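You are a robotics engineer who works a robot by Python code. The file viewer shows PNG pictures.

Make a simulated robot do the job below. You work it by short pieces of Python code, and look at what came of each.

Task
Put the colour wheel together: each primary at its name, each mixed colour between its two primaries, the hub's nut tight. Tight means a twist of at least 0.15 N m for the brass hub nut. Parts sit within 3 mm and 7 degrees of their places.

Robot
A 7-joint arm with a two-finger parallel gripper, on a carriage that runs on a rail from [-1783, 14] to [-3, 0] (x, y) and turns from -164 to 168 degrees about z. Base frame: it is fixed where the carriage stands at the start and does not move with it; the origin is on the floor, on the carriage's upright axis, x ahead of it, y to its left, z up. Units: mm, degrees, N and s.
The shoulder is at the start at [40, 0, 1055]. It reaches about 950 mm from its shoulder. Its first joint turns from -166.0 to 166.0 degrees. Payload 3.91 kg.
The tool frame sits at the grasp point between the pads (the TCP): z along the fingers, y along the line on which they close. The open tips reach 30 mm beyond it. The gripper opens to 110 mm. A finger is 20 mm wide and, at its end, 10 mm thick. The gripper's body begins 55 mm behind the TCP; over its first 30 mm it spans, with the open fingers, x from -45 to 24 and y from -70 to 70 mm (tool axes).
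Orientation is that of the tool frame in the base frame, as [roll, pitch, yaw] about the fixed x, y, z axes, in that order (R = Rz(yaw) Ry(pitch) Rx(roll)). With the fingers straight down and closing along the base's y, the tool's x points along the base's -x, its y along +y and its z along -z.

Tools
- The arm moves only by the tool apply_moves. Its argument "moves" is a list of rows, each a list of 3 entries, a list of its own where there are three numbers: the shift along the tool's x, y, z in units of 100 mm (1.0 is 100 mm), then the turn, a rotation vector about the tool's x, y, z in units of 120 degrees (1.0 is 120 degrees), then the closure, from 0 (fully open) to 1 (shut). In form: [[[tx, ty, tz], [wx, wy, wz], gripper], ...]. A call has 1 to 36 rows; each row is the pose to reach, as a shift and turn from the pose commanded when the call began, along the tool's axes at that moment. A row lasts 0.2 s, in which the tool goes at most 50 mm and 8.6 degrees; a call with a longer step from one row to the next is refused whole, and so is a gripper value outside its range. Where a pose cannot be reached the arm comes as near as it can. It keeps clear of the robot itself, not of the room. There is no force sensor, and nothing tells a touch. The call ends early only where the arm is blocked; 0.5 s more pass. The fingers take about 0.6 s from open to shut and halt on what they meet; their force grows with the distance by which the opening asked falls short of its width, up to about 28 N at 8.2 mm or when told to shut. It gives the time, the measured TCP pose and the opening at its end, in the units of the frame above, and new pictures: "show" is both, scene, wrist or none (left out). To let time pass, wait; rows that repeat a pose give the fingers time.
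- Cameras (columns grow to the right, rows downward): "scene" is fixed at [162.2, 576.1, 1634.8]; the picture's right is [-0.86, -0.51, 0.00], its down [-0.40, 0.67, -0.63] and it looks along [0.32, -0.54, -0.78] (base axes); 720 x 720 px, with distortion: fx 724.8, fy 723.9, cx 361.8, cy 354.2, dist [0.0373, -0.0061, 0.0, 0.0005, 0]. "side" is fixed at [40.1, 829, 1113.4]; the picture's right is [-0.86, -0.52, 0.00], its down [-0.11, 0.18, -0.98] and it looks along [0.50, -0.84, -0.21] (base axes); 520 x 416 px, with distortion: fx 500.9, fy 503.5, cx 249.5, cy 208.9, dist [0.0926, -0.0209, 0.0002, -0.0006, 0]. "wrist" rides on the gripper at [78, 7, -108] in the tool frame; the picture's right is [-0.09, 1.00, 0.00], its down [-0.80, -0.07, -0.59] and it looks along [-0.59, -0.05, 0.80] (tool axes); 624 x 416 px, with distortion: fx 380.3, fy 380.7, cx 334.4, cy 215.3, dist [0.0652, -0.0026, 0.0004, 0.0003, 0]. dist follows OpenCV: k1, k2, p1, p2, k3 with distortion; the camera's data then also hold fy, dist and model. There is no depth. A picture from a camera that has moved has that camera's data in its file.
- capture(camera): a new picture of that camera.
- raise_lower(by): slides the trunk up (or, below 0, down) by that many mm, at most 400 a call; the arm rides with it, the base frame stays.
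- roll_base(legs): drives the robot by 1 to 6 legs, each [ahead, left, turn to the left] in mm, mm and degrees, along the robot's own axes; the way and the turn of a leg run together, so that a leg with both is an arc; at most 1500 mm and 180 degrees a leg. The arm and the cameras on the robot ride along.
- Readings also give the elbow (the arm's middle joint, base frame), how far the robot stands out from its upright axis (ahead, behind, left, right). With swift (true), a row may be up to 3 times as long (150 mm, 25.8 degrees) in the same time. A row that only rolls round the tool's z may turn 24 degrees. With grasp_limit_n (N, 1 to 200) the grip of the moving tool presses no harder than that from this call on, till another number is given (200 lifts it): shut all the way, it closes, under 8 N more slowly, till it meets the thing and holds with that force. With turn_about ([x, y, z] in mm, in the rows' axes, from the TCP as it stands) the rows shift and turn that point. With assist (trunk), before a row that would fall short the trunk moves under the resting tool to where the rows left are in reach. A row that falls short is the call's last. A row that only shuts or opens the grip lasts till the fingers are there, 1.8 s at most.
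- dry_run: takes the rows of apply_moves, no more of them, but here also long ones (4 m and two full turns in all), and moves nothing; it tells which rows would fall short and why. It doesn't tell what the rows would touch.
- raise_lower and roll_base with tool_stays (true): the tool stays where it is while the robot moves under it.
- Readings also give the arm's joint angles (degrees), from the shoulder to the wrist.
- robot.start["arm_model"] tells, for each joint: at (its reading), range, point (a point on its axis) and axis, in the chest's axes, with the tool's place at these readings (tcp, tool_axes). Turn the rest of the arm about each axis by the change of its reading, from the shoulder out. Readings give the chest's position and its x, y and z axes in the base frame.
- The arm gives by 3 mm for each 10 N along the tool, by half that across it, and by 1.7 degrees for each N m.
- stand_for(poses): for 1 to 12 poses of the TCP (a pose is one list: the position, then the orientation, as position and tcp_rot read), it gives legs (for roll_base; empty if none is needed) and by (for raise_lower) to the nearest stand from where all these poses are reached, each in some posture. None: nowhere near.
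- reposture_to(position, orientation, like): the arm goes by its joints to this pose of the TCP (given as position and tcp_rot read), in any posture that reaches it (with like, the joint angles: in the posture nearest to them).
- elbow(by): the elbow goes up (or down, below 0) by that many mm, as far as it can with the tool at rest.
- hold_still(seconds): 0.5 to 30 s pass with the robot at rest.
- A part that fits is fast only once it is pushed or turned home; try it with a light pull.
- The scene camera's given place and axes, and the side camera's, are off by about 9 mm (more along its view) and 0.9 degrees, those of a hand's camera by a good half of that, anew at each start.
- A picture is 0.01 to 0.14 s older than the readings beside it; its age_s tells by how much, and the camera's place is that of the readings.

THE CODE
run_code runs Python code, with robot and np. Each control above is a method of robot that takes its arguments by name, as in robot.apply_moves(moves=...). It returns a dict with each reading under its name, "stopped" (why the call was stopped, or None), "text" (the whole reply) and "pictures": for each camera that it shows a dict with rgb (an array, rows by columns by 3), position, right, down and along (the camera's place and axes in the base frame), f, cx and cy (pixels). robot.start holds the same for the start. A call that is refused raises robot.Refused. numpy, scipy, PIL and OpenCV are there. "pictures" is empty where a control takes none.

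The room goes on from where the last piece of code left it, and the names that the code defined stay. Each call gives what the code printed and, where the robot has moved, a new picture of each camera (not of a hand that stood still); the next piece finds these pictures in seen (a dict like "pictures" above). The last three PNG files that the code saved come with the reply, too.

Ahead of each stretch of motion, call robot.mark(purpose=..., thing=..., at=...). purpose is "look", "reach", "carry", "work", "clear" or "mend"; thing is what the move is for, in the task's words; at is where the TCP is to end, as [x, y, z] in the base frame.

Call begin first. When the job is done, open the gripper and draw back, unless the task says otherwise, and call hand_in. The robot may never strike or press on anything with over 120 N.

Request:
begin()

```text
The code runs in /workdir/runs/start0.
t: 0.0
position: [366.1, -273.6, 1137.8]
tcp_rot: [179.9, 0.0, 180.0]
opening: 109.9
joint angles: [40.3, 5.5, 0.1, 104.3, 0.0, 70.2, -40.2]
elbow: [96.7, -50.0, 1428.3]
trunk travel left (down, up): [-500.0, 90.0]
robot x, y, heading: [-3.0, -2.7, -0.2]
stands out: [420.0, 1994.0, 243.0, 345.0]
chest position: [-0.0, 0.3, 1053.7]
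chest axes: [[1.0, 0.0, 0.0], [0.0, 1.0, 0.0], [0.0, 0.0, 1.0]]
at 0 s; pictures: scene, wrist, side
```

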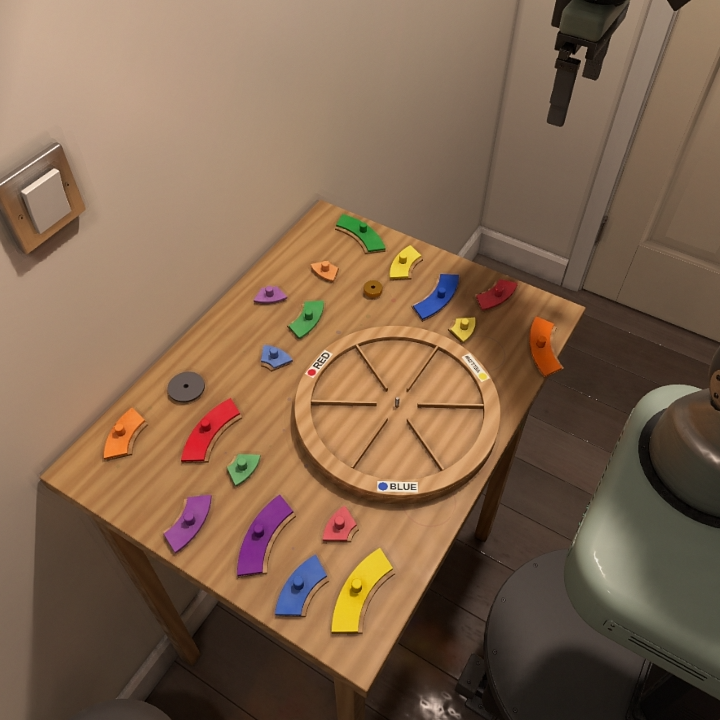

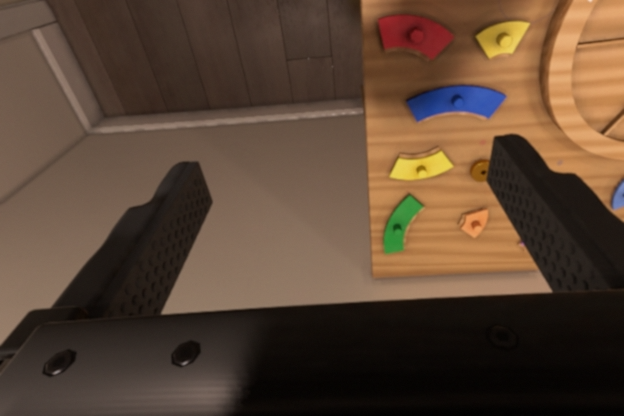

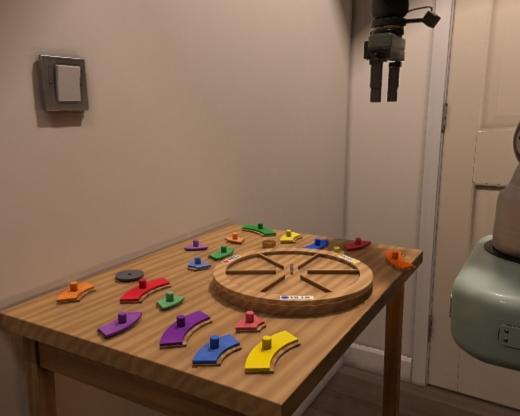

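```python
import os, json
print(os.getcwd(), os.listdir('.'))
s=robot.start
for k,v in s.items():
    if k!='pictures': print(k, v)
for k,p in s['pictures'].items():
    print(k, {a:(b if a!='rgb' else b.shape) for a,b in p.items()})
from PIL import Image
im=Image.fromarray(s['pictures']['scene']['rgb'])
im.crop((260,290,540,530)).resize((1400,1200),Image.LANCZOS).save('a.png')
im.crop((80,360,420,660)).resize((1360,1200),Image.LANCZOS).save('b.png')
im.crop((230,190,590,400)).resize((1440,840),Image.LANCZOS).save('c.png')
print([m for m in dir(robot) if not m.startswith('_')])
```

```text
/workdir/runs/start0 ['now.json', '.link', '.new', '.mark', '.shown', 'printed.txt', 'pics']
stopped None
text t: 0.0
position: [366.1, -273.6, 1137.8]
tcp_rot: [179.9, 0.0, 180.0]
opening: 109.9
joint angles: [40.3, 5.5, 0.1, 104.3, 0.0, 70.2, -40.2]
elbow: [96.7, -50.0, 1428.3]
trunk travel left (down, up): [-500.0, 90.0]
robot x, y, heading: [-3.0, -2.7, -0.2]
stands out: [420.0, 1994.0, 243.0, 345.0]
chest position: [-0.0, 0.3, 1053.7]
chest axes: [[1.0, 0.0, 0.0], [0.0, 1.0, 0.0], [0.0, 0.0, 1.0]]
t 0.0
position [366.1, -273.6, 1137.8]
tcp_rot [179.9, 0.0, 180.0]
opening 109.9
joint angles [40.3, 5.5, 0.1, 104.3, 0.0, 70.2, -40.2]
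elbow [96.7, -50.0, 1428.3]
trunk travel left (down, up) [-500.0, 90.0]
robot x, y, heading [-3.0, -2.7, -0.2]
stands out [420.0, 1994.0, 243.0, 345.0]
chest position [-0.0, 0.3, 1053.7]
chest axes [[1.0, 0.0, 0.0], [0.0, 1.0, 0.0], [0.0, 0.0, 1.0]]
arm_model {'at': [40.31, 5.5, 0.14, 104.26, -0.02, 70.25, -40.17], 'range': [[-164.0, 164.0], [-84.0, 118.0], [-147.0, 147.0], [2.0, 147.0], [-164.0, 164.0], [-115.0, 115.0], [-172.0, 172.0]], 'point': [[40.0, 0.0, -160.0], [40.0, 0.0, 0.0], [48.3, -7.1, 113.5], [96.5, -47.8, 374.6], [189.1, -126.0, 371.3], [365.2, -274.6, 288.5], [365.2, -274.6, 218.5]], 'axis': [[0.0, 0.0, -1.0], [0.647, 0.7625, 0.0], [0.073, -0.062, 0.9954], [0.6451, 0.7641, 0.0002], [0.7192, -0.607, -0.338], [0.645, 0.7642, 0.0], [-0.0001, 0.0, -1.0]], 'slides': [False, False, False, False, False, False, False], 'tcp': [365.2, -274.6, 83.5], 'tool_axes': [[-1.0, -0.0001, 0.0001], [-0.0001, 1.0, 0.0], [-0.0001, 0.0, -1.0]]}
scene {'position': array([ 162.2,  576.1, 1634.8]), 'right': array([-0.8598, -0.5106,  0.    ]), 'down': array([-0.3969,  0.6682, -0.6293]), 'along': array([ 0.3213, -0.5411, -0.7772]), 'f': 724.8, 'cx': 361.8, 'cy': 354.2, 'fy': 723.9, 'dist': array([ 0.0373, -0.0061,  0.    ,  0.0005,  0.    ]), 'model': 'radial', 'age_s': 0.127, 'rgb': (720, 720, 3)}
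wrist {'position': array([ 287.3, -267.2, 1246.1]), 'right': array([ 8.730e-02,  9.962e-01, -7.000e-04]), 'down': array([ 0.8001, -0.0697,  0.5957]), 'along': array([ 0.5933, -0.0527, -0.8032]), 'f': 380.3, 'cx': 334.4, 'cy': 215.3, 'fy': 380.7, 'dist': array([ 0.0652, -0.0026,  0.0004,  0.0003,  0.    ]), 'model': 'radial', 'age_s': 0.101, 'rgb': (416, 624, 3)}
side {'position': array([  40.1,  829. , 1113.4]), 'right': array([-0.8566, -0.516 ,  0.    ]), 'down': array([-0.1089,  0.1807, -0.9775]), 'along': array([ 0.5044, -0.8373, -0.211 ]), 'f': 500.9, 'cx': 249.5, 'cy': 208.9, 'fy': 503.5, 'dist': array([ 0.0926, -0.0209,  0.0002, -0.0006,  0.    ]), 'model': 'radial', 'age_s': 0.13, 'rgb': (416, 520, 3)}
['Refused', 'start']
at 0 s; pictures: a.png, b.png, c.png
```

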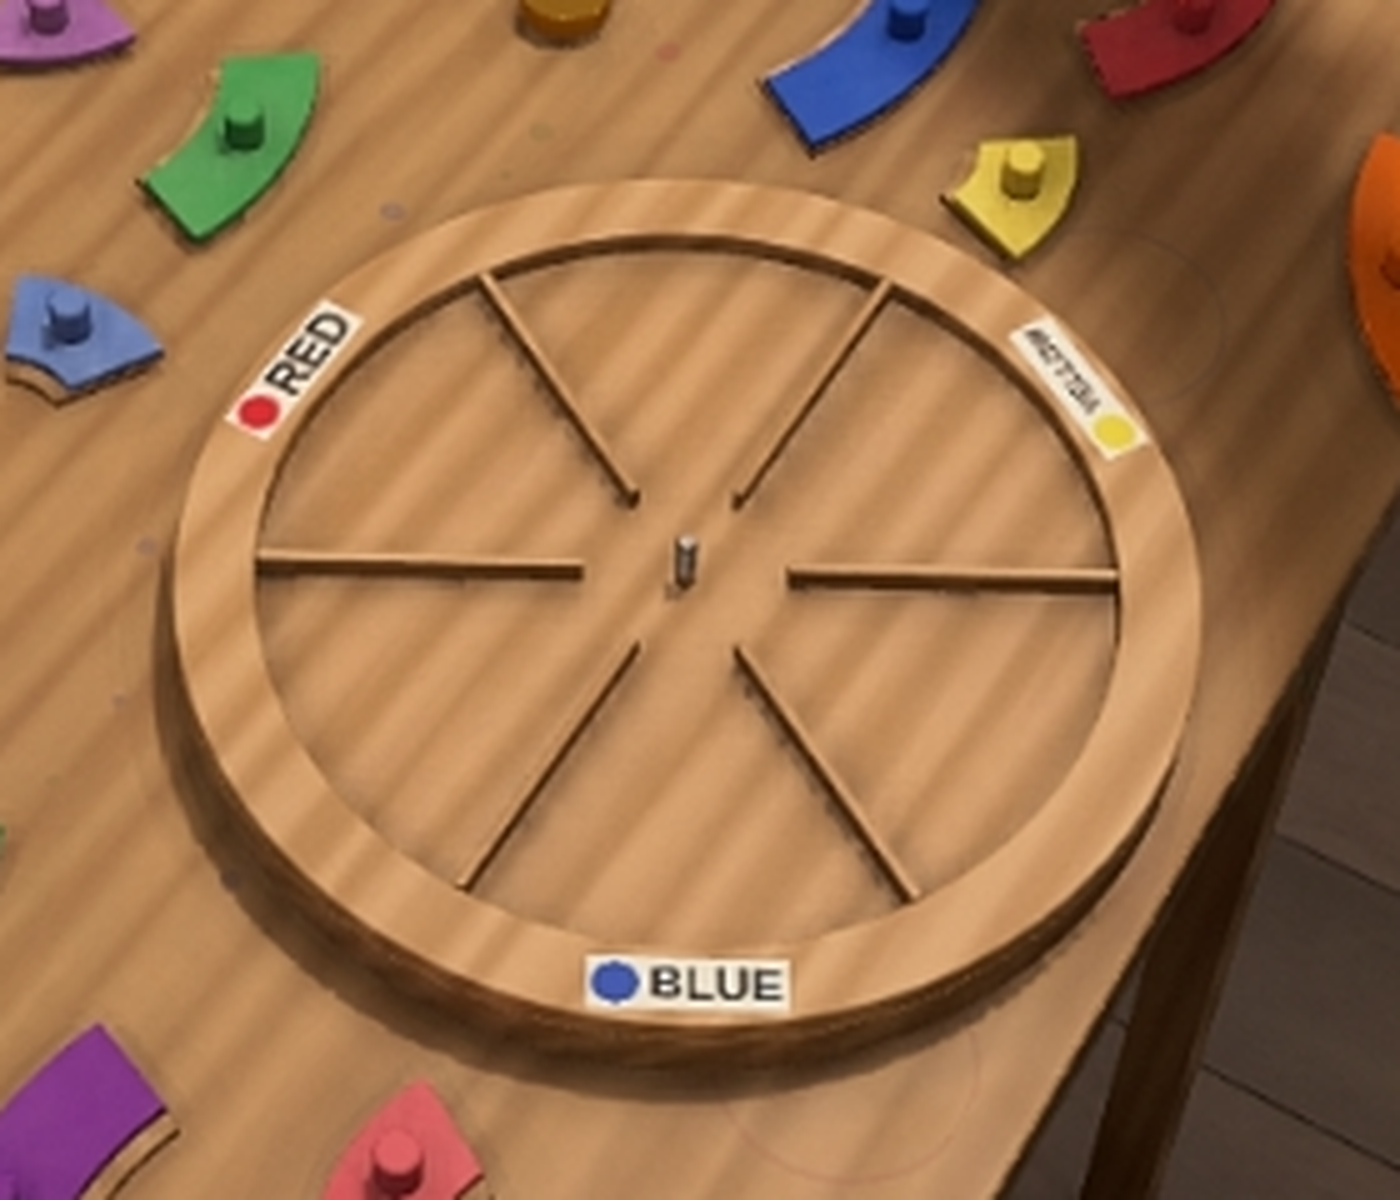

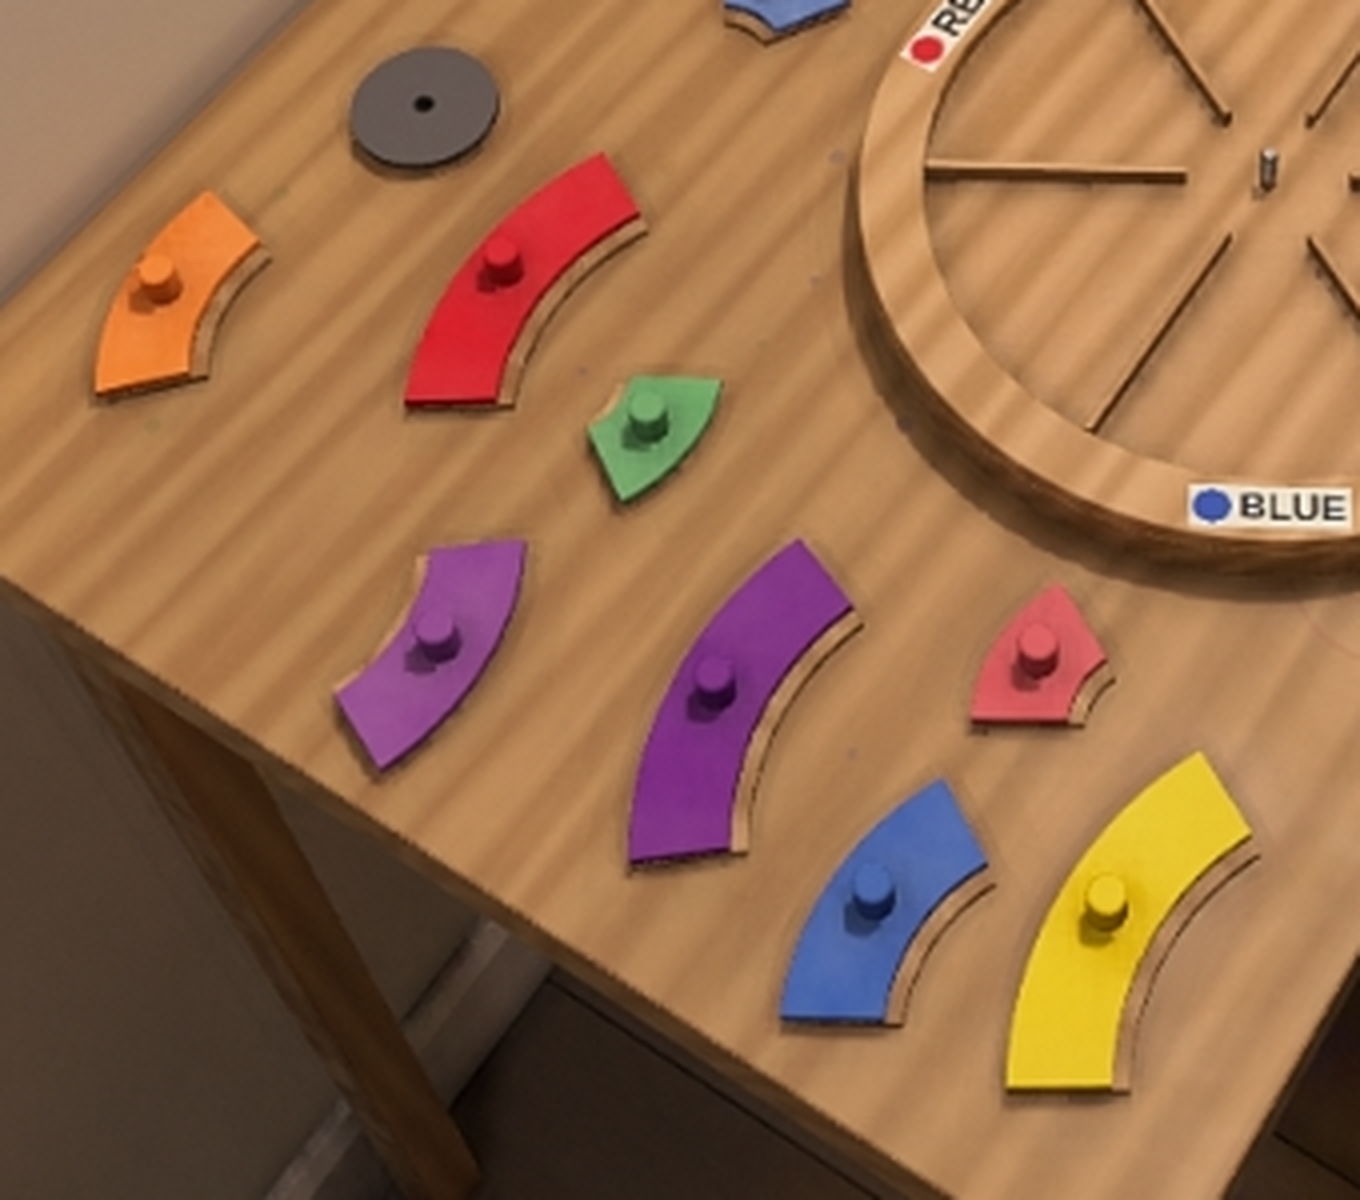

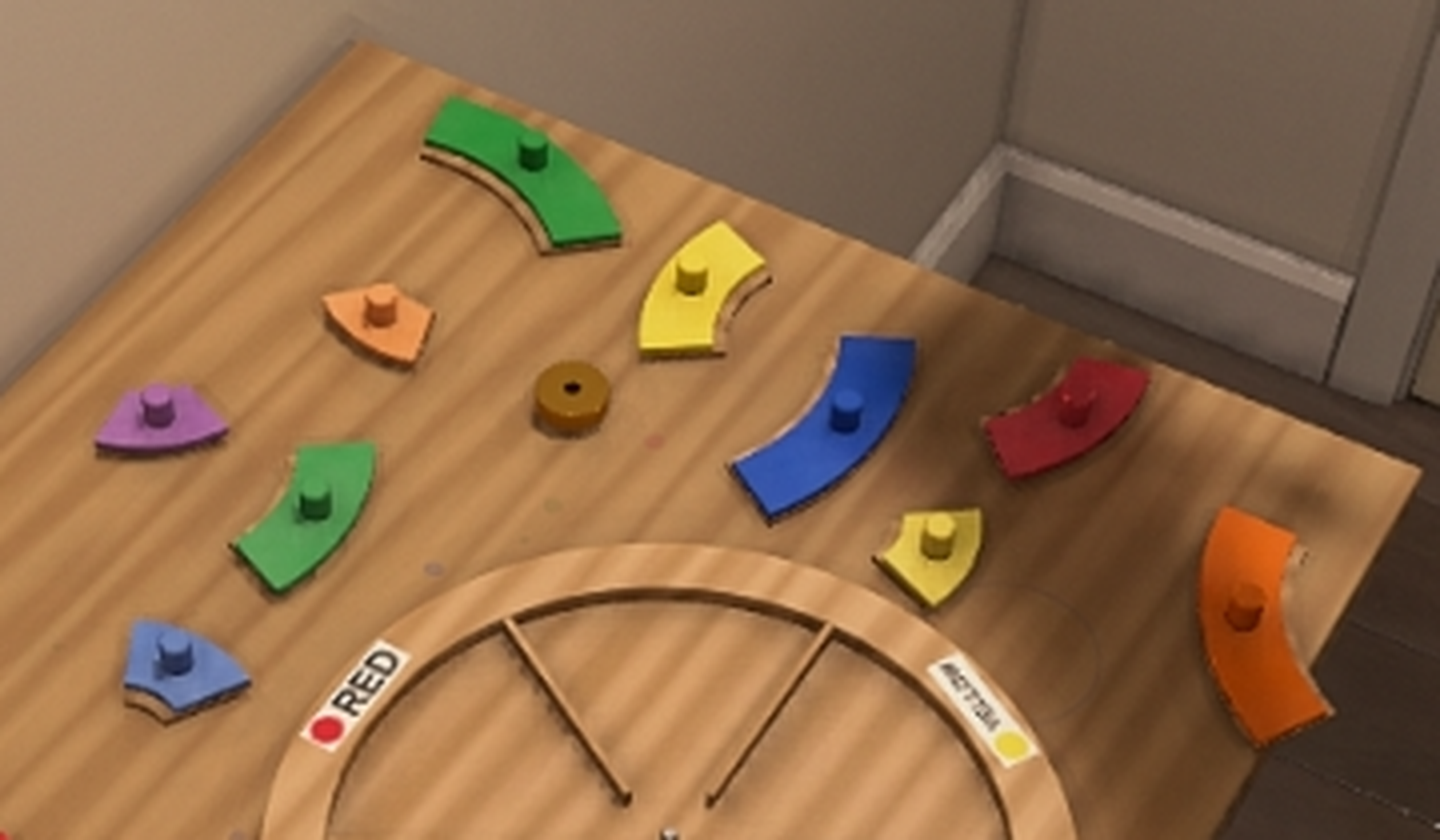

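```python
im=Image.fromarray(s['pictures']['side']['rgb'])
im.crop((190,210,430,390)).resize((1440,1080),Image.LANCZOS).save('a.png')
im.crop((0,210,260,390)).resize((1560,1080),Image.LANCZOS).save('b.png')
im=Image.fromarray(s['pictures']['wrist']['rgb'])
im.crop((350,0,624,290)).resize((1370,1450),Image.LANCZOS).save('c.png')
r=robot.capture(camera='scene')
print(r.keys(), r['text'])
print(np.abs(r['pictures']['scene']['rgb'].astype(int)-s['pictures']['scene']['rgb']).mean())
print(os.listdir('pics'))
```

```text
dict_keys(['stopped', 'text', 'taken', 'pictures']) taken
0.7980131172839506
['001_scene.png', '000_scene.png', '002_scene.png', '000_wrist.json', '000_scene.json', '001_wrist.json', '001_side.png', '001_side.json', '001_wrist.png', '000_wrist.png', '002_scene.json', '000_side.json', '001_scene.json', '000_side.png']
at 0 s; pictures: a.png, b.png, c.png
```

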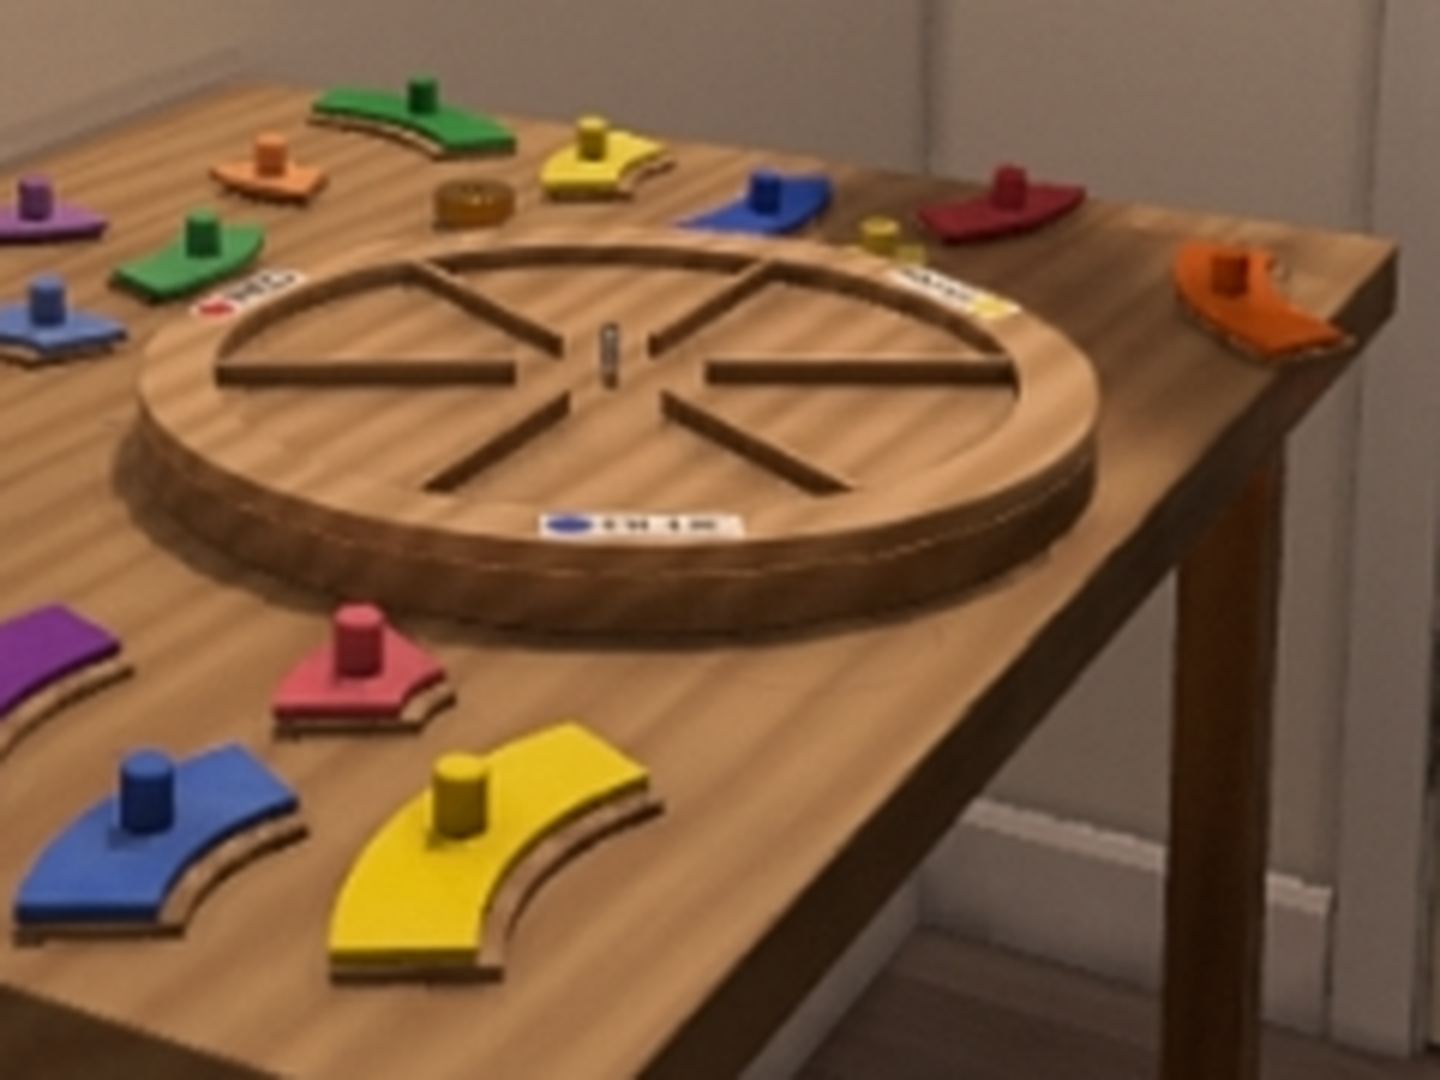

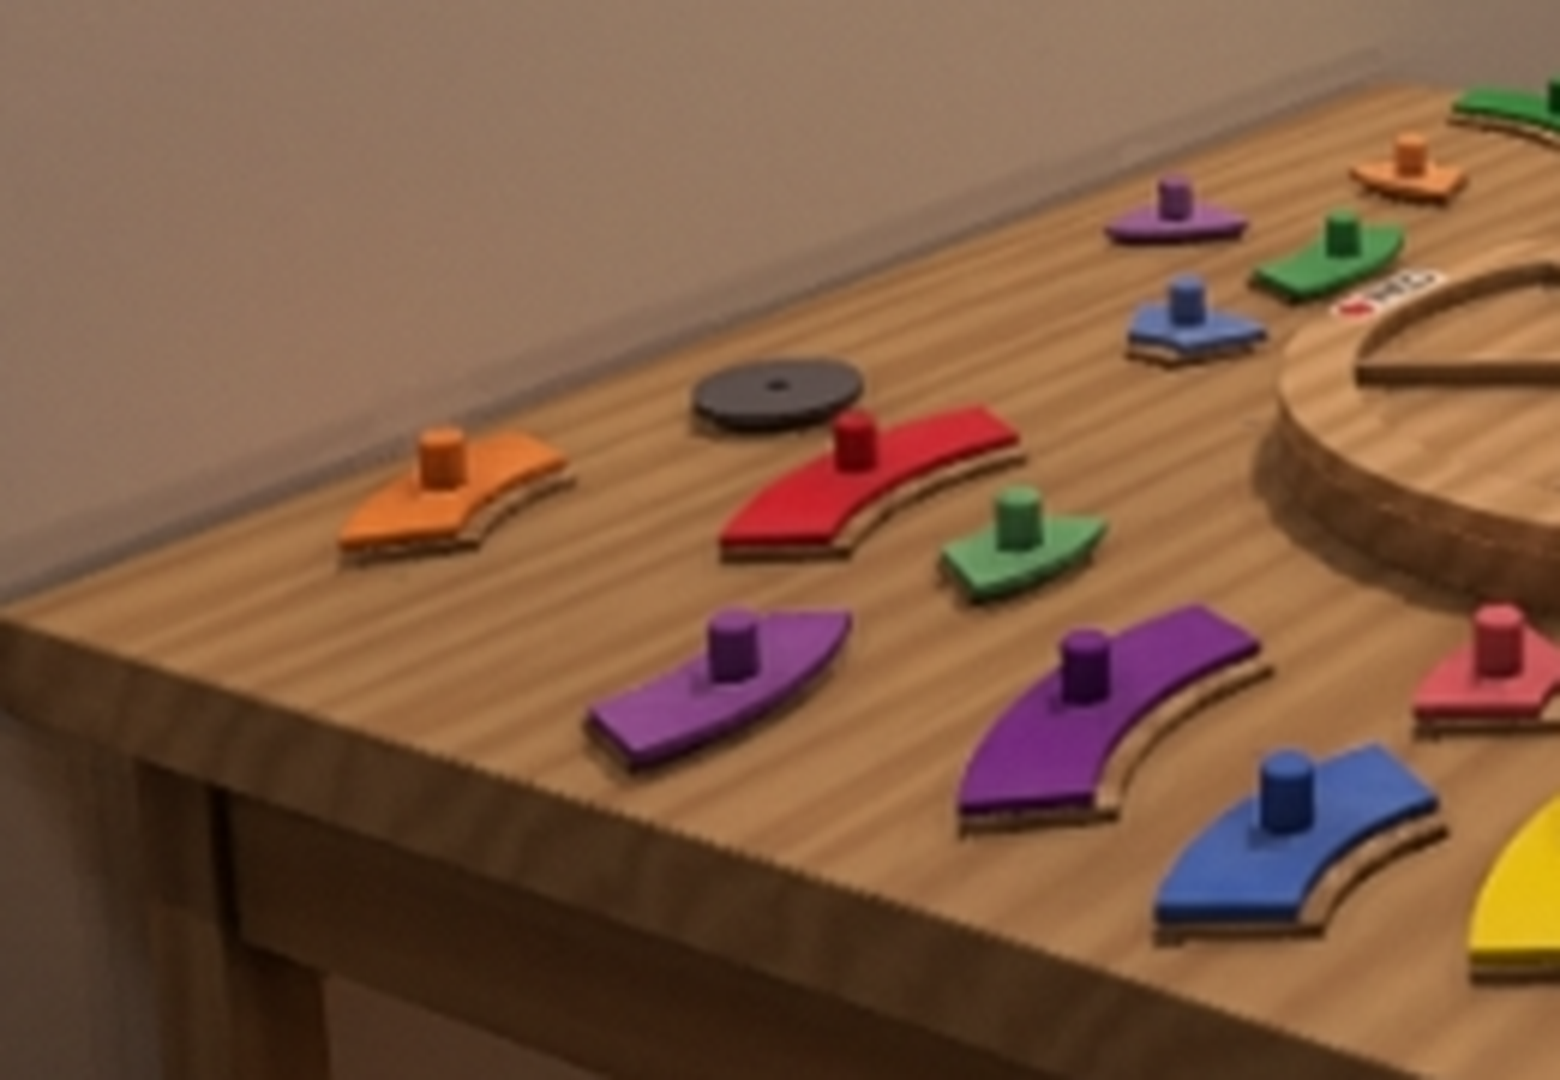

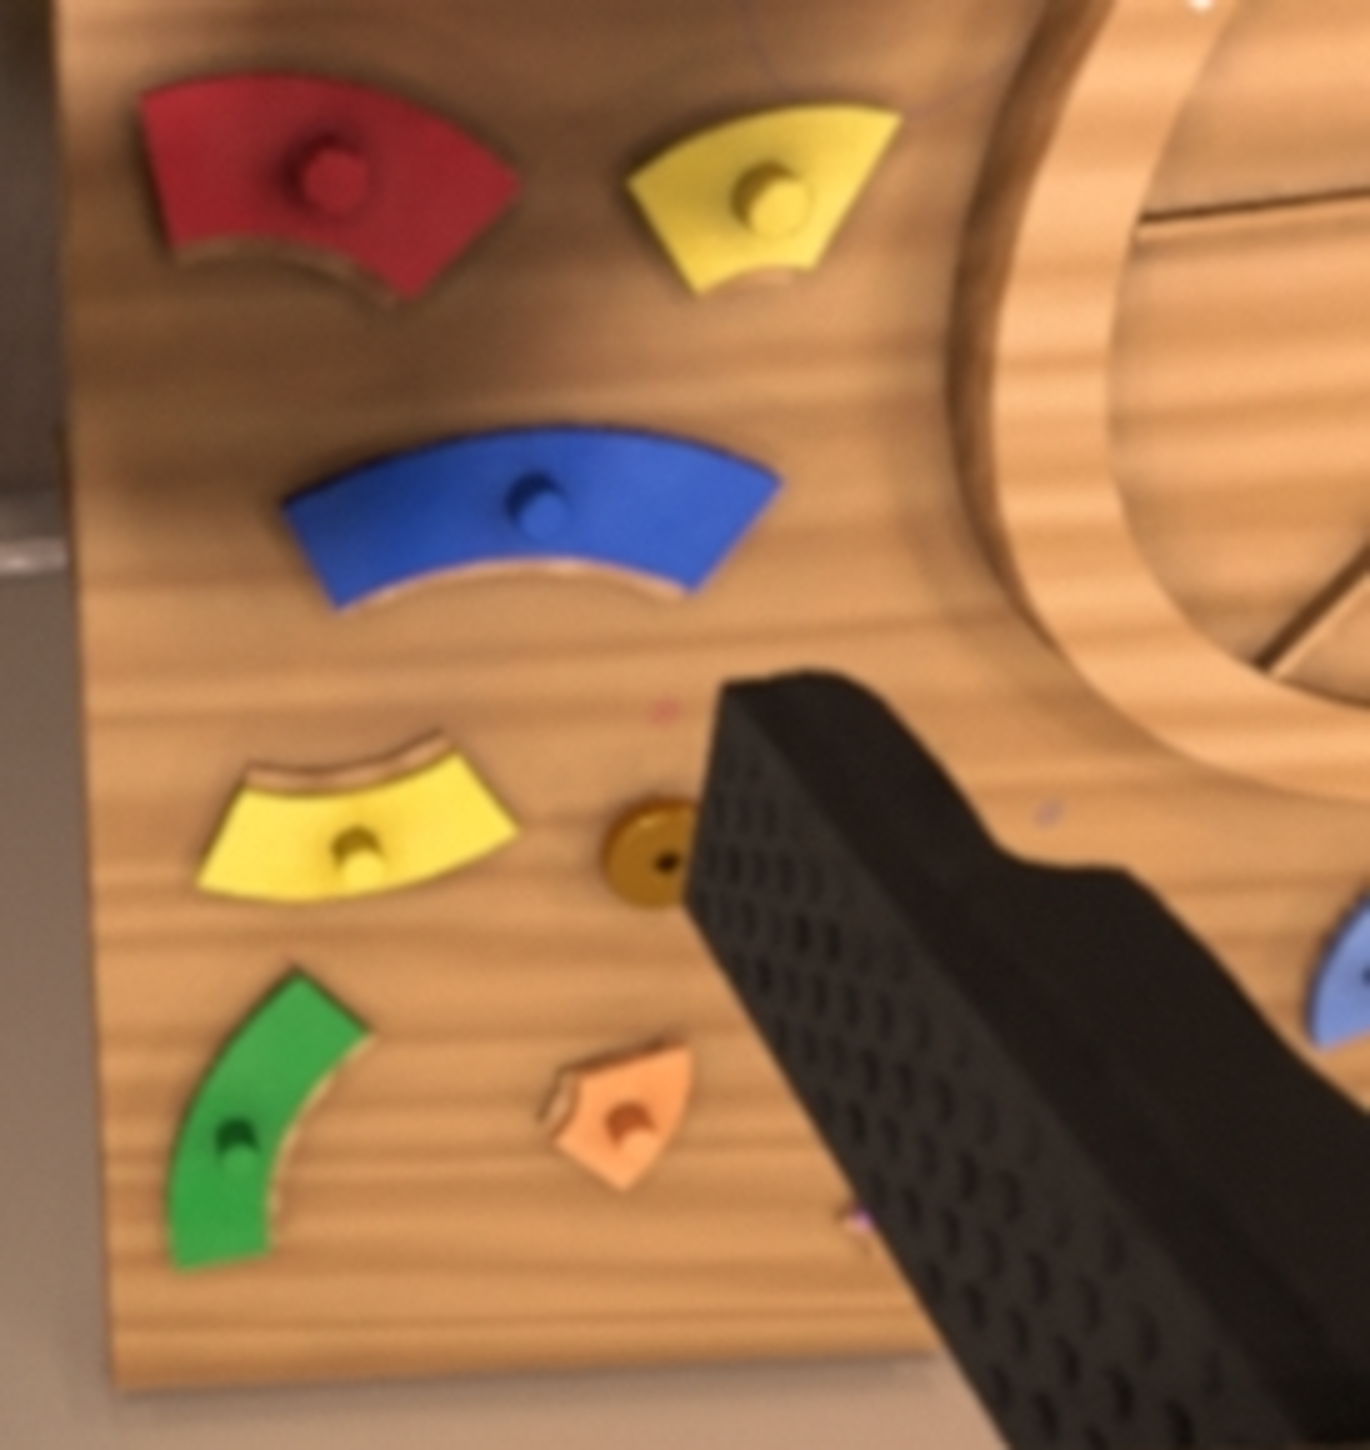

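```python
lib = r'''
import numpy as np, cv2
from PIL import Image, ImageDraw
from scipy.spatial.transform import Rotation as Rot
from scipy.optimize import least_squares
from scipy import ndimage as ndi
class Cam:
    def __init__(s,pos,R,K,dist): s.pos=np.array(pos,float); s.R=np.array(R,float); s.K=K; s.dist=np.array(dist,float)
    @staticmethod
    def of(p):
        R=np.array([p['right'],p['down'],p['along']]).T
        u,_,vt=np.linalg.svd(R); R=u@vt
        return Cam(p['position'],R,(p['f'],p['fy'],p['cx'],p['cy']),p['dist'])
    def pert(s,d):
        return Cam(s.pos+s.R@np.asarray(d[:3]), s.R@Rot.from_rotvec(np.radians(d[3:6])).as_matrix(), s.K, s.dist)
    def proj(s,P):
        P=np.asarray(P,float); q=(P-s.pos)@s.R
        x=q[...,0]/q[...,2]; y=q[...,1]/q[...,2]; r2=x*x+y*y
        k1,k2,p1,p2,k3=s.dist
        f=1+k1*r2+k2*r2*r2+k3*r2**3
        xd=x*f+2*p1*x*y+p2*(r2+2*x*x); yd=y*f+p1*(r2+2*y*y)+2*p2*x*y
        return np.stack([s.K[0]*xd+s.K[2], s.K[1]*yd+s.K[3]],-1)
    def ray(s,uv):
        uv=np.asarray(uv,float); sh=uv.shape[:-1]
        Km=np.array([[s.K[0],0,s.K[2]],[0,s.K[1],s.K[3]],[0,0,1]])
        n=cv2.undistortPointsIter(uv.reshape(-1,1,2),Km,s.dist,None,None,(cv2.TERM_CRITERIA_COUNT,20,0)).reshape(-1,2)
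        d=np.c_[n,np.ones(len(n))]@s.R.T
        return (d/np.linalg.norm(d,axis=1,keepdims=True)).reshape(sh+(3,))
    def onz(s,uv,z):
        d=s.ray(uv); t=(z-s.pos[2])/d[...,2]
        return s.pos+d*t[...,None]
def tri(obs):
    A=np.zeros((3,3)); b=np.zeros(3)
    for c,uv in obs:
        d=c.ray(uv); M=np.eye(3)-np.outer(d,d); A+=M; b+=M@c.pos
    return np.linalg.solve(A,b)
def ortho(rgb,cam,z,x0,x1,y0,y1,sc=3):
    # picture: up=+x, left=+y
    xs=np.arange(x1,x0,-1/sc); ys=np.arange(y1,y0,-1/sc)
    X,Y=np.meshgrid(xs,ys,indexing='ij')
    uv=cam.proj(np.stack([X,Y,np.full_like(X,z)],-1)).astype(np.float32)
    return cv2.remap(rgb,uv[...,0],uv[...,1],cv2.INTER_CUBIC)
'''
open('lib.py','w').write(lib); exec(lib)
P0=s['pictures']
cs,cd,cw=Cam.of(P0['scene']),Cam.of(P0['side']),Cam.of(P0['wrist'])
def cv(o,sc,d): return {k:np.array(o)+np.array(v)/sc-0.5 for k,v in d.items()}
S={**cv((80,360),4,dict(Om=(156,272),Ro=(501,254),Gi=(648,410),Pm=(436,628),Po=(714,676),Ri=(1038,643),Bm=(873,884),Yo=(1105,893),wash=(424,103))),
   **cv((230,190),4,dict(Go=(533,140),Ym=(691,265),Oi=(381,297),Pi=(157,394),Gm=(314,490),Bi=(175,641),Bo=(847,400),Rm=(1077,394),Yi=(938,526),Oo=(1247,596),nut=(572,387))),
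   **cv((260,290),5,dict(stud=(686,542)))}
D={**cv((190,210),6,dict(Go=(423,82),Ym=(592,123),Oi=(271,138),Pi=(35,183),Gm=(203,218),Bi=(47,283),Bo=(765,177),Rm=(1009,172),Yi=(879,224),Oo=(1231,252),Ri=(360,614),Bm=(147,762),Yo=(461,766),stud=(610,326),nut=(474,190))),
   **cv((0,210),6,dict(Om=(442,436),Ro=(856,419),Gi=(1019,495),Pm=(734,619),Po=(1086,640),wash=(778,385)))}
W=cv((350,0),5,dict(Rm=(333,180),Yi=(778,207),Bo=(541,517),Ym=(362,866),Go=(238,1156),Oi=(634,1136),nut=(667,862)))
for k in S:
    o=[(cs,S[k]),(cd,D[k])]
    p=tri(o); t=''
    if k in W: t=tri([(cs,S[k]),(cw,W[k])]).round(1)
    print(k,p.round(1),(cs.proj(p)-S[k]).round(1),t)
names=list(S)
knobs=[k for k in names if len(k)==2]
def res(x):
    a,b,c=cs.pert(x[0:6]),cd.pert(x[6:12]),cw.pert(x[12:18]); zk=x[18]
    P=x[19:].reshape(-1,3); r=[]
    for k,p in zip(names,P):
        r+=list((a.proj(p)-S[k])/0.4)+list((b.proj(p)-D[k])/0.4)
        if k in W: r+=list((c.proj(p)-W[k])/0.4)
        if k in knobs: r.append((p[2]-zk)/0.1)
    r+=list(x[0:6]/[5,5,7,.5,.5,.5])+list(x[6:12]/[5,5,7,.5,.5,.5])+list(x[12:18]/[3,3,4,.3,.3,.3])
    return np.array(r)
x0=np.r_[np.zeros(18),780,np.concatenate([tri([(cs,S[k]),(cd,D[k])]) for k in names])]
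o=least_squares(res,x0); x=o.x
print(o.cost,x[:19].round(2))
PP=dict(zip(names,x[19:].reshape(-1,3)))
for k in names: print(k,PP[k].round(1))
cs1,cd1,cw1=cs.pert(x[0:6]),cd.pert(x[6:12]),cw.pert(x[12:18])
Image.fromarray(ortho(P0['scene']['rgb'],cs1,x[18]-14,230,800,-380,440,2)).save('a.png')
```

```text
Om [722.6 278.8 807.8] [-0.9  0.1] 
Ro [625.8 215.  810.3] [-0.8  0.1] 
Gi [545.7 238.9 811.4] [-0.6  0. ] 
Pm [555.7 333.6 810.1] [-0.3  0. ] 
Po [471.6 303.5 811.9] [-0.2  0. ] 
Ri [391.7 244.8 814.2] [-0.2 -0. ] 
Bm [393.  332.9 813.2] [ 0.1 -0. ] 
Yo [333.2 301.  813.9] [0.4 0. ] 
wash [700.  170.6 793.7] [-1.   0.1] 
Go [ 650.6 -242.7  810.4] [-2.  -0.1] [ 625.2 -211.1  840.7]
Ym [ 553.3 -206.4  813.8] [-1.8 -0.1] [ 535.5 -181.5  839.6]
Oi [ 653.4 -127.4  811.9] [-1.8 -0. ] [ 630.4 -103.8  837.7]
Pi [701.8 -39.  808.1] [-1.6  0. ] 
Gm [618.5 -26.5 810.3] [-1.3 -0. ] 
Bi [621.1  62.1 810. ] [-1.3  0. ] 
Bo [ 464.  -170.9  813.3] [-1.9 -0.1] [ 450.3 -147.8  839.5]
Rm [ 387.4 -218.   815.2] [-1.9 -0.2] [ 377.9 -195.6  839.5]
Yi [ 403.3 -127.5  815.7] [-1.5 -0.1] [ 393.2 -108.9  838.1]
Oo [ 289.9 -153.   817.3] [-1.4 -0.2] 
nut [ 565.  -130.7  803.1] [-1.6 -0.1] [ 545.5 -105.4  832.5]
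stud [416.5  57.4 828.9] [-1.  -0.1] 
9.8766381105388 [-7.0000e-01  3.8000e+00  2.4400e+00 -3.5000e-01 -1.8000e-01 -5.0000e-01
 -7.3000e-01 -2.8900e+00 -2.0000e-01  1.8000e-01  1.0000e-01  4.9000e-01
 -7.9000e-01  5.0000e-02 -3.4000e-01 -2.0000e-01 -3.0000e-02  5.0000e-02
  8.2631e+02]
Om [701.2 297.  826.3]
Ro [609.7 233.3 826.3]
Gi [532.7 255.5 826.3]
Pm [541.4 348.2 826.3]
Po [461.  317.7 826.3]
Ri [384.4 258.8 826.3]
Bm [385.  345.4 826.3]
Yo [327.2 313.5 826.3]
wash [680.2 192.  812. ]
Go [ 634.5 -209.8  826.3]
Ym [ 542.4 -179.4  826.3]
Oi [637.6 -99.9 826.3]
Pi [682.  -10.4 826.3]
Gm [ 6.032e+02 -8.000e-01  8.263e+02]
Bi [605.3  85.3 826.3]
Bo [ 455.4 -144.9  826.3]
Rm [ 381.9 -194.   826.3]
Yi [ 396.5 -105.2  826.3]
Oo [ 286.9 -133.2  826.3]
nut [ 551.8 -101.6  819.6]
stud [408.9  76.  840.8]
at 0 s; pictures: a.png
```

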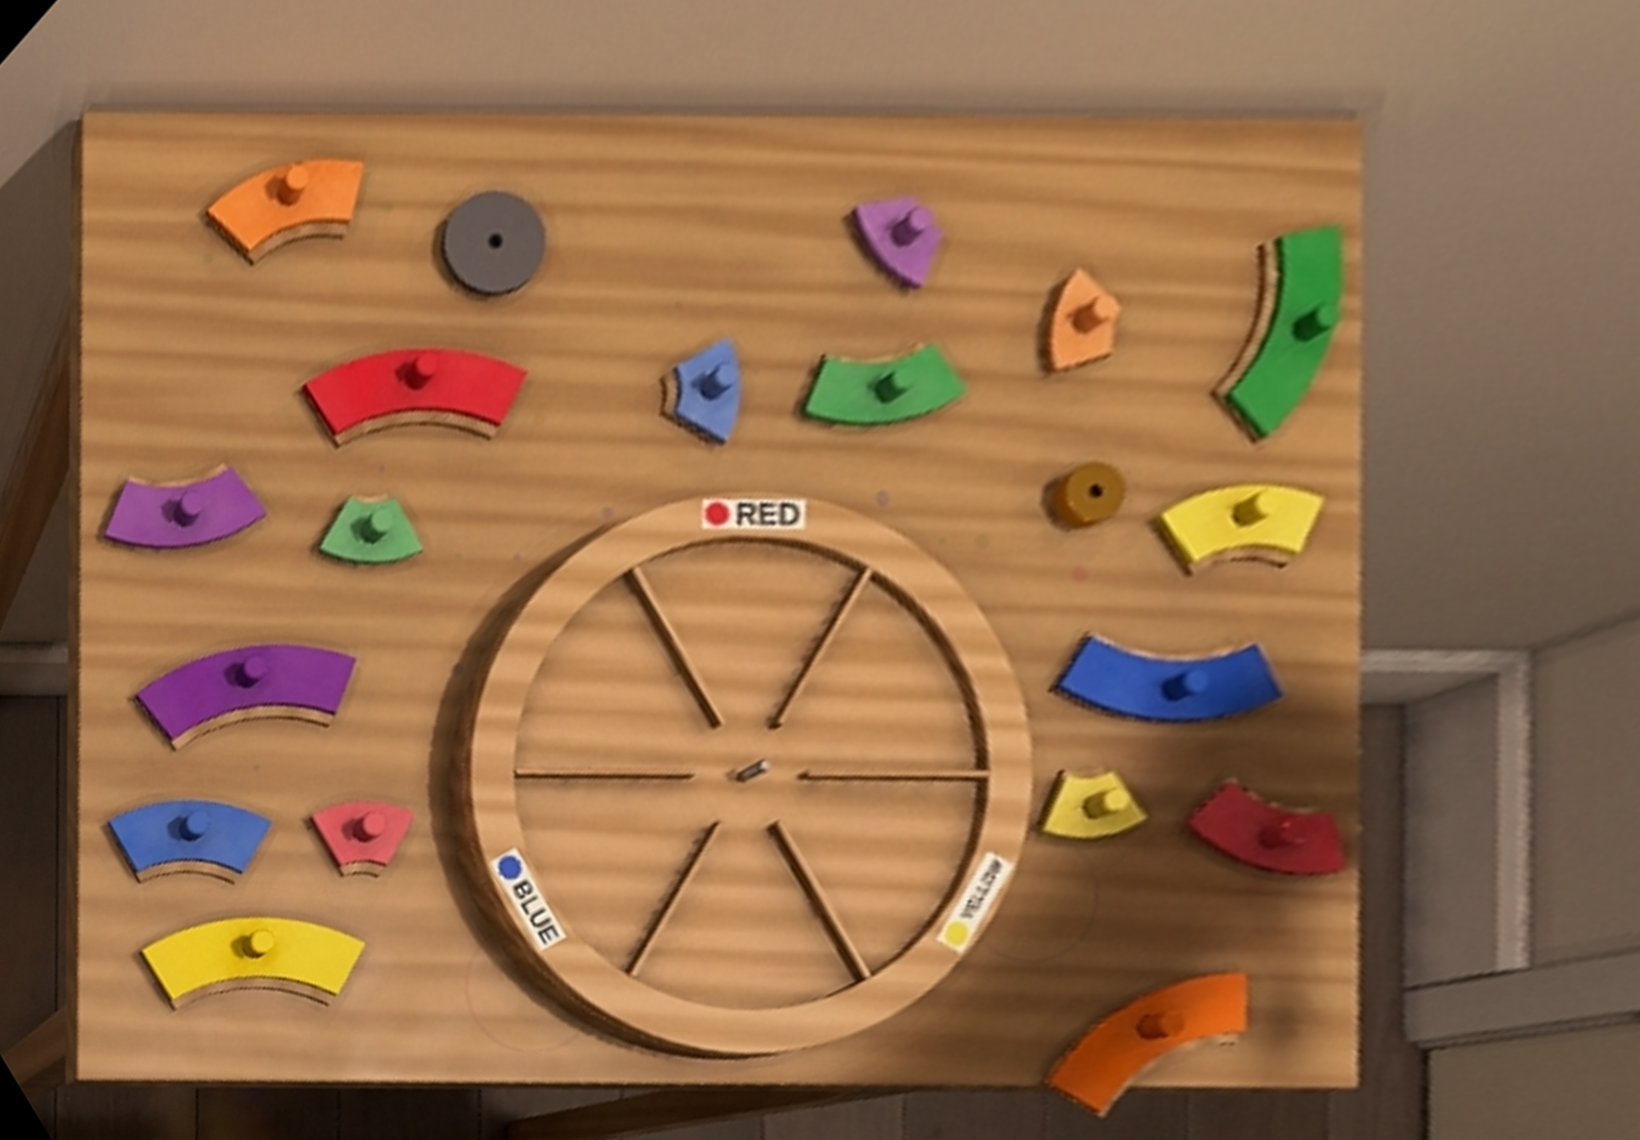

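```python
import time
lib2=r'''
def Rtool(psi,tilt=None):
    R=Rot.from_euler('z',psi,degrees=True).as_matrix()@np.diag([-1.,1,-1])
    if tilt is not None: R=Rot.from_rotvec(np.radians(tilt)).as_matrix()@R
    return R
def Rof(rpy): return Rot.from_euler('xyz',rpy,degrees=True).as_matrix()
def psi_of(R): return np.degrees(np.arctan2(-R[1,0],-R[0,0]))
def gv(op): return float(np.clip(1-op/110,0,1))
def mkrows(poses,p0,R0):
    rows=[]
    for p,R,g in poses:
        rows.append([list(map(float,R0.T@(np.asarray(p)-p0)/100)),list(map(float,Rot.from_matrix(R0.T@R).as_rotvec(degrees=True)/120)),float(g)])
    return rows
def wrap(a): return (a+180)%360-180
'''
open('lib2.py','w').write(lib2); exec(lib2)
im=Image.fromarray(P0['scene']['rgb']); im.crop((0,130,120,270)).resize((840,980),Image.LANCZOS).save('a.png')
im=Image.fromarray(P0['side']['rgb']); im.crop((20,40,110,130)).resize((900,900),Image.LANCZOS).save('b.png')
A=Image.fromarray(P0['side']['rgb']).crop((340,0,460,120)).resize((840,840),Image.LANCZOS)
B=Image.fromarray(P0['scene']['rgb']).crop((520,0,660,140)).resize((840,840),Image.LANCZOS)
C=Image.new('RGB',(1680,840)); C.paste(A,(0,0)); C.paste(B,(840,0)); C.point(lambda v:int(255*(v/255)**0.6)).save('c.png')
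p0=np.array(s['position']); R0=Rof(s['tcp_rot'])
for nm,p,ps in [('Om',[701,297,845],18),('Om up',[701,297,920],18),('Oo',[287,-133,845],28),('Go',[634,-210,845],70),('Yo place',[360,-15,860],-120),('Bm place',[370,135,860],120)]:
    r=robot.dry_run(moves=mkrows([(p,Rtool(ps),0.7)],p0,R0)); print(nm,r['text'])
```

```text
Om every row is in reach
Om up every row is in reach
Oo would fall short: row 1 (row 1: joint 4 at its end (1 is at the shoulder); short by 11.0 mm and 1.0 degrees; the last pose is in reach with the trunk moved by -50.0 mm; with assist the robot looks for a place from which the rows are in reach)
Go every row is in reach
Yo place every row is in reach
Bm place every row is in reach
at 0 s; pictures: scene, wrist, side, a.png, b.png, c.png
```

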